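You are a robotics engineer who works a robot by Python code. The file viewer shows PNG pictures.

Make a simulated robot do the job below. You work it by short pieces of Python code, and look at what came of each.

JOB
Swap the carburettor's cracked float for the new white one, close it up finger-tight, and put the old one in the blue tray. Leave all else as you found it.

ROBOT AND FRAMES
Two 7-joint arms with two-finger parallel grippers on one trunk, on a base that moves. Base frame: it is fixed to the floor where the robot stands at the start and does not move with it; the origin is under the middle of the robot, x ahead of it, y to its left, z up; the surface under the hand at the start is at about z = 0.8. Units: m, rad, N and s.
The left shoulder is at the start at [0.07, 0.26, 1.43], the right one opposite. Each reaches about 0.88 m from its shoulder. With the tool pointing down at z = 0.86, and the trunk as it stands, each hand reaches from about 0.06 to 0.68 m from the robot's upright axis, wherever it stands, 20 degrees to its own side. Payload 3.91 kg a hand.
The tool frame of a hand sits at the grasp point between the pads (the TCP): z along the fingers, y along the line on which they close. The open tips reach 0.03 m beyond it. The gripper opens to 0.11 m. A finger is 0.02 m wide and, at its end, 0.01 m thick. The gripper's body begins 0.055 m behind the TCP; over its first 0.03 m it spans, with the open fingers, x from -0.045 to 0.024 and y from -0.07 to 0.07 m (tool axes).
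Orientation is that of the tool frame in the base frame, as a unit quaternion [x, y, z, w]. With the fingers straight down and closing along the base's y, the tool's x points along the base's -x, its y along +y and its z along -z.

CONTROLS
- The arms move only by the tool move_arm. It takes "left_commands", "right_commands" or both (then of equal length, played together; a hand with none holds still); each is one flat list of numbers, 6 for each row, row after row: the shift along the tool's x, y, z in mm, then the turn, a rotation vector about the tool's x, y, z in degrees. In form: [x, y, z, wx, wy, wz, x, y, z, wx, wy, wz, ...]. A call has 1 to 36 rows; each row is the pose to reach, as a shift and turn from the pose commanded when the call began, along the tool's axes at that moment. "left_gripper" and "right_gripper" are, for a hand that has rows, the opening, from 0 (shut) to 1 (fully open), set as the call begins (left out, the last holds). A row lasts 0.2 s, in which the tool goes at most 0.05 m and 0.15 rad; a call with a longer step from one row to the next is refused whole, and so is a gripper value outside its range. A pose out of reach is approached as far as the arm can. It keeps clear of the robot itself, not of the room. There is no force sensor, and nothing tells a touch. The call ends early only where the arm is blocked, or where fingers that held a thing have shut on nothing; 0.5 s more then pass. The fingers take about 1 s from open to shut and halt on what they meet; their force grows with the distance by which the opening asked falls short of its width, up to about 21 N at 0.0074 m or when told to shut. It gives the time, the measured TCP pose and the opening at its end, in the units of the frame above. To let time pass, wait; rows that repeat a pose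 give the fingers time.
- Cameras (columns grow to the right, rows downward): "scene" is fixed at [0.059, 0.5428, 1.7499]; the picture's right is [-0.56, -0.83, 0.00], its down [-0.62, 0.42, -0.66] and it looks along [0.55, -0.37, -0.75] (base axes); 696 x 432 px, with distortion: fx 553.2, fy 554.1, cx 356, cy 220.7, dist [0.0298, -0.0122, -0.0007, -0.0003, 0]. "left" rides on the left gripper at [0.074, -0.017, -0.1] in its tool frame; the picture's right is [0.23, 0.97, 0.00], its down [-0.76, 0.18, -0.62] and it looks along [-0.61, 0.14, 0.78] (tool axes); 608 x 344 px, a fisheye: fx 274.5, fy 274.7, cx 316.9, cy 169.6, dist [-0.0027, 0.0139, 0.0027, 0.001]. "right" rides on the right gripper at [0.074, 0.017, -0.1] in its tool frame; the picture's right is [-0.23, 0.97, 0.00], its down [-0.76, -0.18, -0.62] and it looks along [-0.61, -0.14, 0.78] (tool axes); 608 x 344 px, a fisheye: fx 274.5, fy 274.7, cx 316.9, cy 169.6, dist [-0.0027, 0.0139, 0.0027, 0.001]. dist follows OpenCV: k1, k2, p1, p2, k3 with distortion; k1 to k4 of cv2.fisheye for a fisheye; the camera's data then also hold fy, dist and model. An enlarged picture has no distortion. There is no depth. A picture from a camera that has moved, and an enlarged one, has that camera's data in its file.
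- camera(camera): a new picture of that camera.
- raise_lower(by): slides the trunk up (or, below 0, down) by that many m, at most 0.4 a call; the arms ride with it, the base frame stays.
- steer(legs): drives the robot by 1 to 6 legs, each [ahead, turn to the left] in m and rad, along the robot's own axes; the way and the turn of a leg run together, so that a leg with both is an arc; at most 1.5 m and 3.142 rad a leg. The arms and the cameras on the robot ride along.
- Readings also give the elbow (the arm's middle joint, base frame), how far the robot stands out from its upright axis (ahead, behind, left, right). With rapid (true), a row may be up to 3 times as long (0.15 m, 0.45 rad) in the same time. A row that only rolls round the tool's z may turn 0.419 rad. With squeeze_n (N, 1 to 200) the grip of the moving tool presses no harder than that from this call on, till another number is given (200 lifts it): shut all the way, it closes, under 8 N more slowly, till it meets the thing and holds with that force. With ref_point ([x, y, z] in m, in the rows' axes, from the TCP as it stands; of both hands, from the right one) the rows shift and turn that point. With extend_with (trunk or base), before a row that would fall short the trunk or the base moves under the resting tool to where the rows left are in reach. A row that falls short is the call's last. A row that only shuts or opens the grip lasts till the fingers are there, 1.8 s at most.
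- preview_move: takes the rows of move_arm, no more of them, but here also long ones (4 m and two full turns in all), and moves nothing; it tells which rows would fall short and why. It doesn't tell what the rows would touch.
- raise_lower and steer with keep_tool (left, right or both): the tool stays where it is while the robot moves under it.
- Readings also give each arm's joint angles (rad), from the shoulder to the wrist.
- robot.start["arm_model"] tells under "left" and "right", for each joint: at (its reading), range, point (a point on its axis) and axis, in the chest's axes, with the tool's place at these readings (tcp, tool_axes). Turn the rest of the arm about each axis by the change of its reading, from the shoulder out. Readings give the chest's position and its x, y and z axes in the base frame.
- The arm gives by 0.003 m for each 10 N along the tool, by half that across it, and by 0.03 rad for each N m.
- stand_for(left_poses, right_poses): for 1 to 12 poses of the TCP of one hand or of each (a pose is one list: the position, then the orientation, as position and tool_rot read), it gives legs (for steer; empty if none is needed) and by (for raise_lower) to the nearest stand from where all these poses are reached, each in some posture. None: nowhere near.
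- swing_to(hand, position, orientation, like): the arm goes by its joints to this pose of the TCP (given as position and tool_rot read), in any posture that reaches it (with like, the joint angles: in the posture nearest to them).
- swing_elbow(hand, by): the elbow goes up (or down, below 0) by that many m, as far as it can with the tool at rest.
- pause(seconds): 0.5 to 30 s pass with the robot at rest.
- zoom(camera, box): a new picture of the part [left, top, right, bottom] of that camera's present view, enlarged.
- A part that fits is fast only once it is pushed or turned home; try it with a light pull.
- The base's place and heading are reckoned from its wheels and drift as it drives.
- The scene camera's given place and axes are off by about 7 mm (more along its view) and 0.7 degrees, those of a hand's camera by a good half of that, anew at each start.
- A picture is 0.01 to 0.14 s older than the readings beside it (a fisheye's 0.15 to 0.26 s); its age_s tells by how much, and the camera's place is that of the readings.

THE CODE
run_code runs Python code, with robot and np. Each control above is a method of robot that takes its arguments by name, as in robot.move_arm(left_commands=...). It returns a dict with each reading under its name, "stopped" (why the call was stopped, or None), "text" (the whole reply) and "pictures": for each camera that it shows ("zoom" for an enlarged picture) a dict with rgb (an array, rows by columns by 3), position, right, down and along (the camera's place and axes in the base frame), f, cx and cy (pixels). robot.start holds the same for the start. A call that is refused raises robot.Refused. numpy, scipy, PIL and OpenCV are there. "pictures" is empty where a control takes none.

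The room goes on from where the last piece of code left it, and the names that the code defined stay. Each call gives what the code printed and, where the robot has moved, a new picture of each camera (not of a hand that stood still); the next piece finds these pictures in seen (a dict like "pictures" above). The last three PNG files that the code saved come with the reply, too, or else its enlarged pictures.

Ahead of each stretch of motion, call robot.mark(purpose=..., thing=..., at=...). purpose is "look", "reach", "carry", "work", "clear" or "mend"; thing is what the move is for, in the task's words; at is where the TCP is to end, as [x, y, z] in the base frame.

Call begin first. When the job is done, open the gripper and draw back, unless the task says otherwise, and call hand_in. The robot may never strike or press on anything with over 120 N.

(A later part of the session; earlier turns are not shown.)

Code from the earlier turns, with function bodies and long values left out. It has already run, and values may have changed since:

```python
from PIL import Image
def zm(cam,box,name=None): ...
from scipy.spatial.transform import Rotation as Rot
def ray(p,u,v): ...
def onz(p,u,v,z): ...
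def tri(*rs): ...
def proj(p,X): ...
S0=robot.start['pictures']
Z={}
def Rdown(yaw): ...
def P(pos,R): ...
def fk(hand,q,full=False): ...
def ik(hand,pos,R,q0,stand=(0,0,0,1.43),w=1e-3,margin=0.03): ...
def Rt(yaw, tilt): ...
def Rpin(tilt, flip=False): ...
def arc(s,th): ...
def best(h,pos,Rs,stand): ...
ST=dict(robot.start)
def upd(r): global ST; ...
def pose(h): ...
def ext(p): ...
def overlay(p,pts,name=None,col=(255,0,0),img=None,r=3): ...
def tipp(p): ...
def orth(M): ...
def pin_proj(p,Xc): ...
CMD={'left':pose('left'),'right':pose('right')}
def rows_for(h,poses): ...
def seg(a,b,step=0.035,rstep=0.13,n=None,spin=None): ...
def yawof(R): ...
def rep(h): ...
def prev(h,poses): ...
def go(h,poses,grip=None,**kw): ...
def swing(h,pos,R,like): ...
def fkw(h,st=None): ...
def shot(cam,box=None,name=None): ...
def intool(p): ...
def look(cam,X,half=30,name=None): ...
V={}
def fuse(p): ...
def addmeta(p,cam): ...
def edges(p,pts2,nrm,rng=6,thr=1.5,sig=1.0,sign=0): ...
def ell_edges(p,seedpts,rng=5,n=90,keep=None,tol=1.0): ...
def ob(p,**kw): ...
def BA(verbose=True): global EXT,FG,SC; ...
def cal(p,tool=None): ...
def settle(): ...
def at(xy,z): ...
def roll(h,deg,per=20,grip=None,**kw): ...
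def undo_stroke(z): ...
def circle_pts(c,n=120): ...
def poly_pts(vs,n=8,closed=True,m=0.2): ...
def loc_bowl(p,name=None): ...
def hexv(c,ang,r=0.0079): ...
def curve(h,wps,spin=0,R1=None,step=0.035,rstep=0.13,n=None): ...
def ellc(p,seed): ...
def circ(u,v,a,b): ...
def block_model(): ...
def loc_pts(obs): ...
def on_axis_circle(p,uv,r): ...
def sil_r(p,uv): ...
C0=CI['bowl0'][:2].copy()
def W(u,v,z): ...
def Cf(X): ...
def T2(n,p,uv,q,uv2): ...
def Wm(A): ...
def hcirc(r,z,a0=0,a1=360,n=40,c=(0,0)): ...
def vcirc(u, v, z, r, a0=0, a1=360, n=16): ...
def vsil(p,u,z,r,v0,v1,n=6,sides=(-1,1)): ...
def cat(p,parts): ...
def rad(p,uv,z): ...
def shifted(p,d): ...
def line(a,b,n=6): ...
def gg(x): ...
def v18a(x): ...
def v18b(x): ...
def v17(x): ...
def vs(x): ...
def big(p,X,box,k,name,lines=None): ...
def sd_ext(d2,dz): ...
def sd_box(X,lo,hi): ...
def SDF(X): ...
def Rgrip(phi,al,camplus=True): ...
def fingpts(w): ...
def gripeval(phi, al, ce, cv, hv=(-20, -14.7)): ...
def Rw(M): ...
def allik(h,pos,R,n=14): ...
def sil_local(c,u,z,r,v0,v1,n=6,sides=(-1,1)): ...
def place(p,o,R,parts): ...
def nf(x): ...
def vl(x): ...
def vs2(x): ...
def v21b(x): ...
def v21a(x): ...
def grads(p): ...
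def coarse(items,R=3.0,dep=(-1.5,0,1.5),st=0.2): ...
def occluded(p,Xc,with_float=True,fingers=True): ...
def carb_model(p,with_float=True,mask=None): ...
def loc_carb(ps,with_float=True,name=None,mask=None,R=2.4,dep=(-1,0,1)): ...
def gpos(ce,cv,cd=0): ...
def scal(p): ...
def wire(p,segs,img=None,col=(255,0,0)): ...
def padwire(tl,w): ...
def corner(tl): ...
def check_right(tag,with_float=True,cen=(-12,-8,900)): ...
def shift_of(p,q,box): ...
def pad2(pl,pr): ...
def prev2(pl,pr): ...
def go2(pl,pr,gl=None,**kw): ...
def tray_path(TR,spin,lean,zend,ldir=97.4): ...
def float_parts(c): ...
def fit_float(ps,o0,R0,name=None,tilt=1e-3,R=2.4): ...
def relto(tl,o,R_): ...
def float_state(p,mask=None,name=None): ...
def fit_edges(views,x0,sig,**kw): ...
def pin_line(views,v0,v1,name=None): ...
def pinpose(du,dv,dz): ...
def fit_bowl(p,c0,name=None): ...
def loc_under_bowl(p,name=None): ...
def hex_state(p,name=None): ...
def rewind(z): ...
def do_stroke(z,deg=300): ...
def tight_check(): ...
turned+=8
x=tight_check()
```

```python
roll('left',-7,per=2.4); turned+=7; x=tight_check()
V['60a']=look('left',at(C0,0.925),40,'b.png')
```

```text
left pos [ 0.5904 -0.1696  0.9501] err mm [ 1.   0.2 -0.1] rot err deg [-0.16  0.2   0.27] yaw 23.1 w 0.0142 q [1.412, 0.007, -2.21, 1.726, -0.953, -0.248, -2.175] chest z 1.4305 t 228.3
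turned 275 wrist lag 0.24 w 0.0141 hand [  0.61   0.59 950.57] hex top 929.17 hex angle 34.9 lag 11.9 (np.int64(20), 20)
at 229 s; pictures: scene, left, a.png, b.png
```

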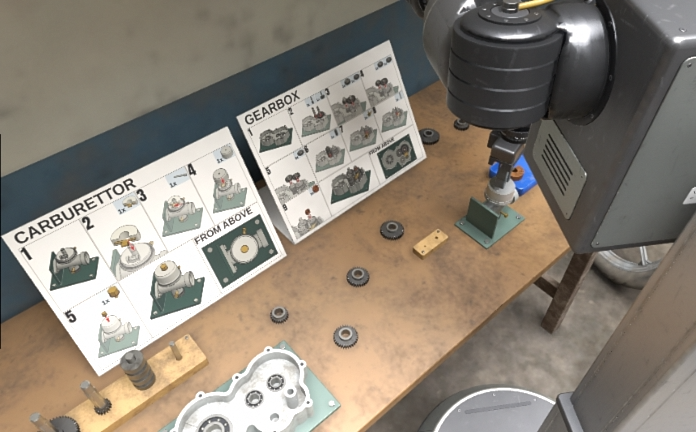

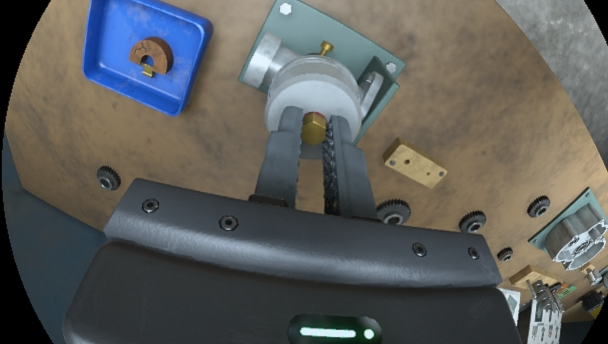

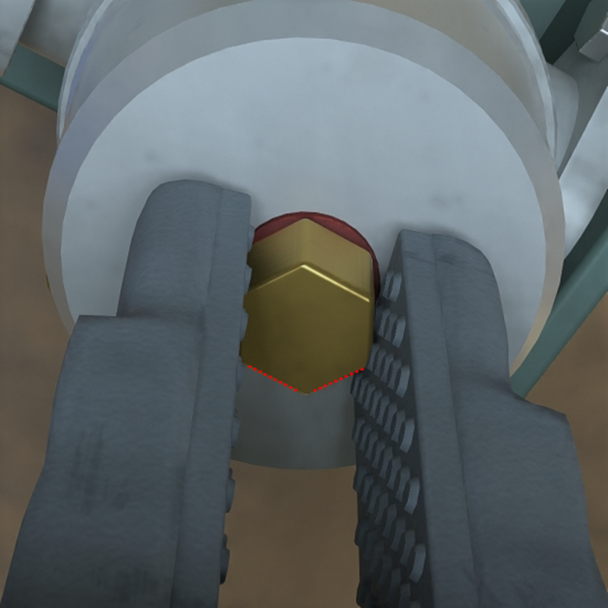

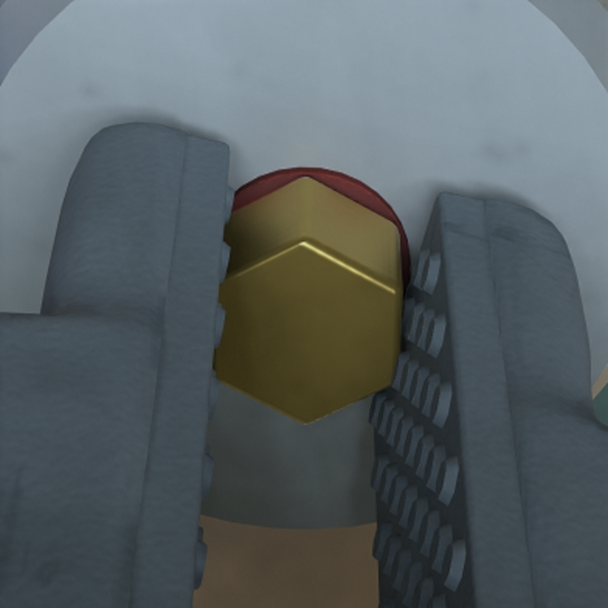

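```python
robot.mark(purpose='work',thing='check the bowl bolt with a light pull',at=list(W(0,0,953)))
go('left',[(W(0,0,953),CMD['left'][1])]); turned+=0.0; p=look('left',at(C0,0.925),55); hex_state(p)
END=np.array([0.61,-0.07,1.02])
robot.mark(purpose='clear',thing='carburettor',at=list(END))
go('left',[CMD['left']],grip=0.034)
pl=curve('left',[W(0,0,975),W(5,25,1000),END],n=6); pr=[CMD['right']]*len(pl)
r=prev2(pl,pr)
if 'every row' in r['text']: go2(pl,pr,gl=0.11,right_gripper=1.0)
settle()
V['end_s']=shot('scene',[470,165,540,235]); V['end_l']=look('left',at(C0,0.92),45,'b.png'); V['end']=shot('scene')
Image.fromarray(np.hstack([Z['s_carb']['rgb'][20:300,180:480],V['end_s']['rgb'][20:300,180:480]])).resize((1200,560),Image.BICUBIC).save('a.png')
Image.fromarray(np.vstack([S0['scene']['rgb'],V['end']['rgb']])).save('c.png')
print('bolt vs start px',shift_of(Z['s_carb'],V['end_s'],(303,74,360,135)))
for n,bx in dict(g1=(376,216,408,243),g2=(343,263,372,290),g3=(330,322,362,352),g4=(267,303,292,326),g5=(451,116,472,133),gb=(170,340,340,425),card=(20,200,250,330),tray=(488,146,530,166)).items(): print(n,shift_of(S0['scene'],V['end'],bx))
```

```text
left pos [ 0.5904 -0.1697  0.9501] err mm [ 1.   0.1 -2.9] rot err deg [-0.02  0.11  0.27] yaw 23.1 w 0.0141 q [1.414, 0.007, -2.21, 1.728, -0.955, -0.248, -2.175] chest z 1.43 t 229.2
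hand [  0.63   0.59 950.52] hex top 929.18 hex angle 34.2 lag 11.2 (np.int64(20), 20)
left pos [ 0.5892 -0.1707  0.953 ] err mm [-0.2 -0.9  0. ] rot err deg [-0.02  0.11  0.27] yaw 23.1 w 0.0342 q [1.419, 0.009, -2.206, 1.731, -0.958, -0.244, -2.173] chest z 1.4315 t 230.0
every row is in reach
left pos [ 0.6112 -0.0711  1.0197] err mm [ 1.2 -1.1 -0.3] rot err deg [-0.05  0.22  0.04] yaw 22.8 w 0.1096 q [1.564, 0.274, -2.201, 2.115, -1.011, -0.316, -2.117] chest z 1.4314 t 231.8
right pos [ 0.5262 -0.4221  0.9253] err mm [ 1.2 -2.1  0.3] rot err deg [-0.3   0.19  0.01] yaw -82.6 w 0.1098 q [0.548, 0.857, -1.553, 1.887, 0.206, -0.602, 2.527] chest z 1.4314 t 231.8
bolt vs start px (array([-0.03,  0.15]), 0.987)
g1 (array([0.17, 0.02]), 0.983)
g2 (array([ 0.05, -0.05]), 0.996)
g3 (array([-0.02, -0.1 ]), 0.99)
g4 (array([ 0.01, -0.  ]), 0.997)
g5 (array([ 6.25, -4.69]), 0.528)
gb (array([0.02, 0.02]), 0.996)
card (array([0.01, 0.  ]), 0.999)
tray (array([-0.37,  0.19]), 0.891)
at 232 s; pictures: scene, right, left, b.png, a.png, c.png
```

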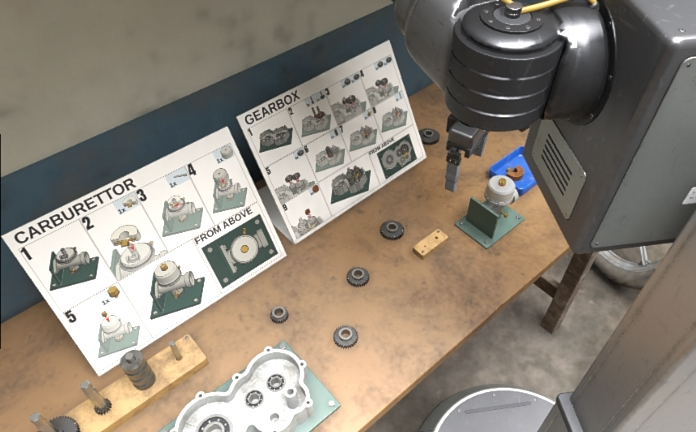

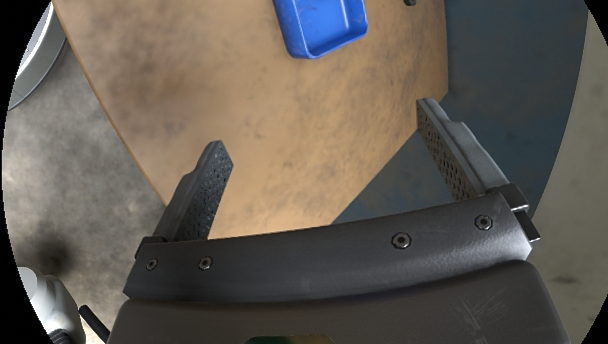

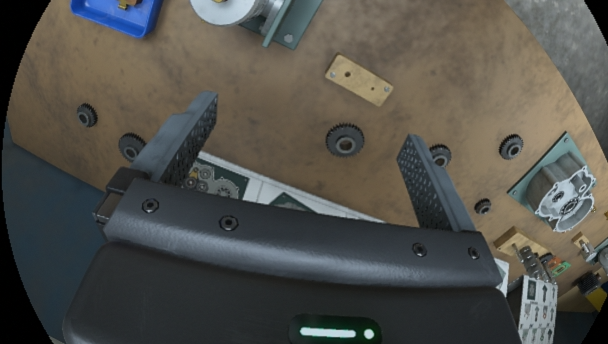

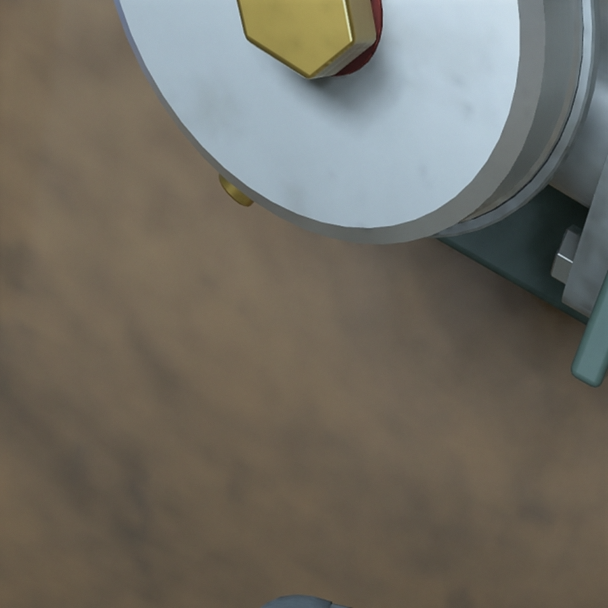

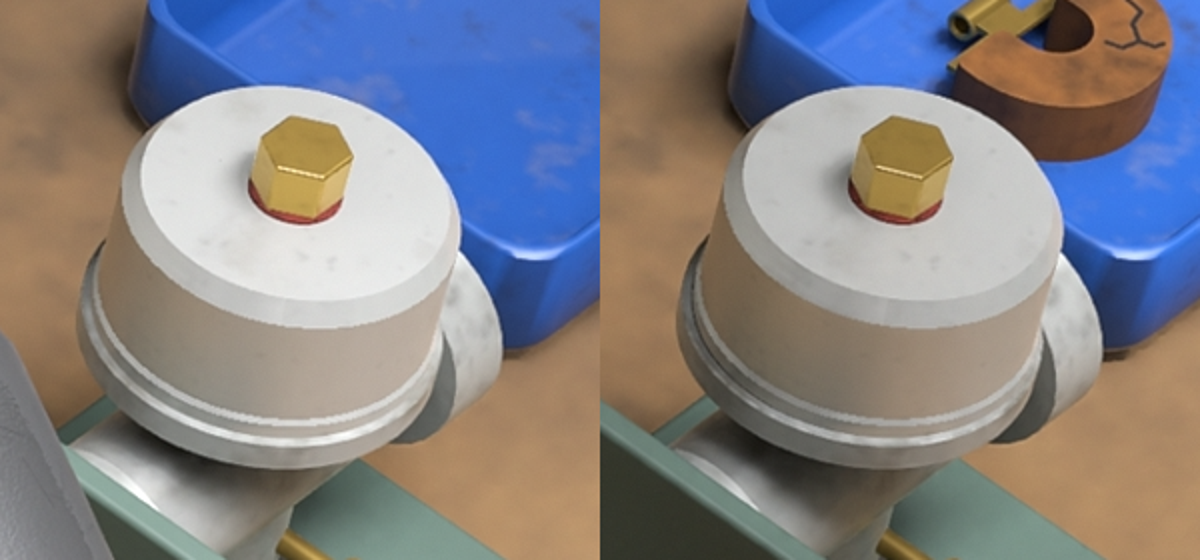

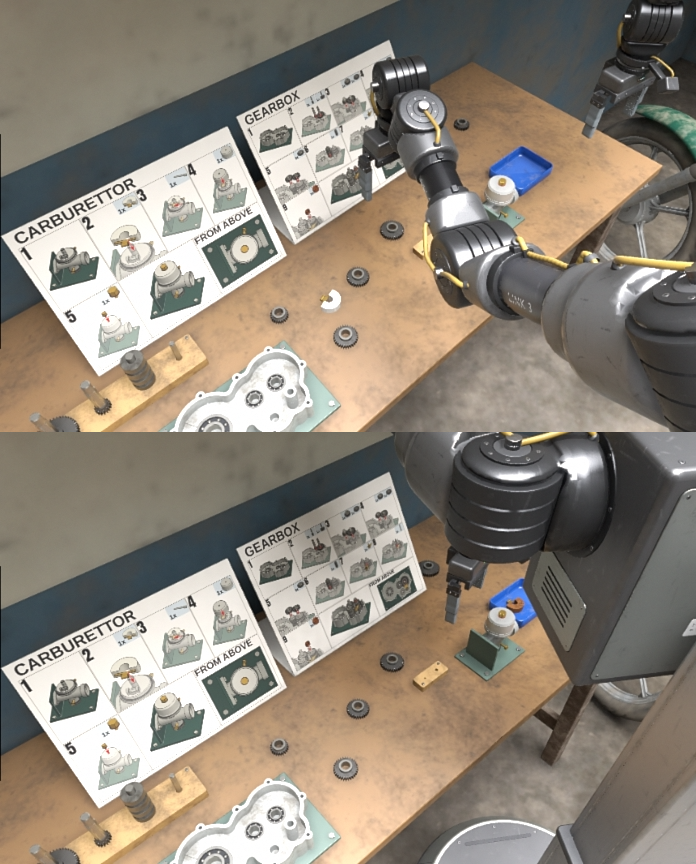

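Request:
hand_in()

```text
Handed in.
```

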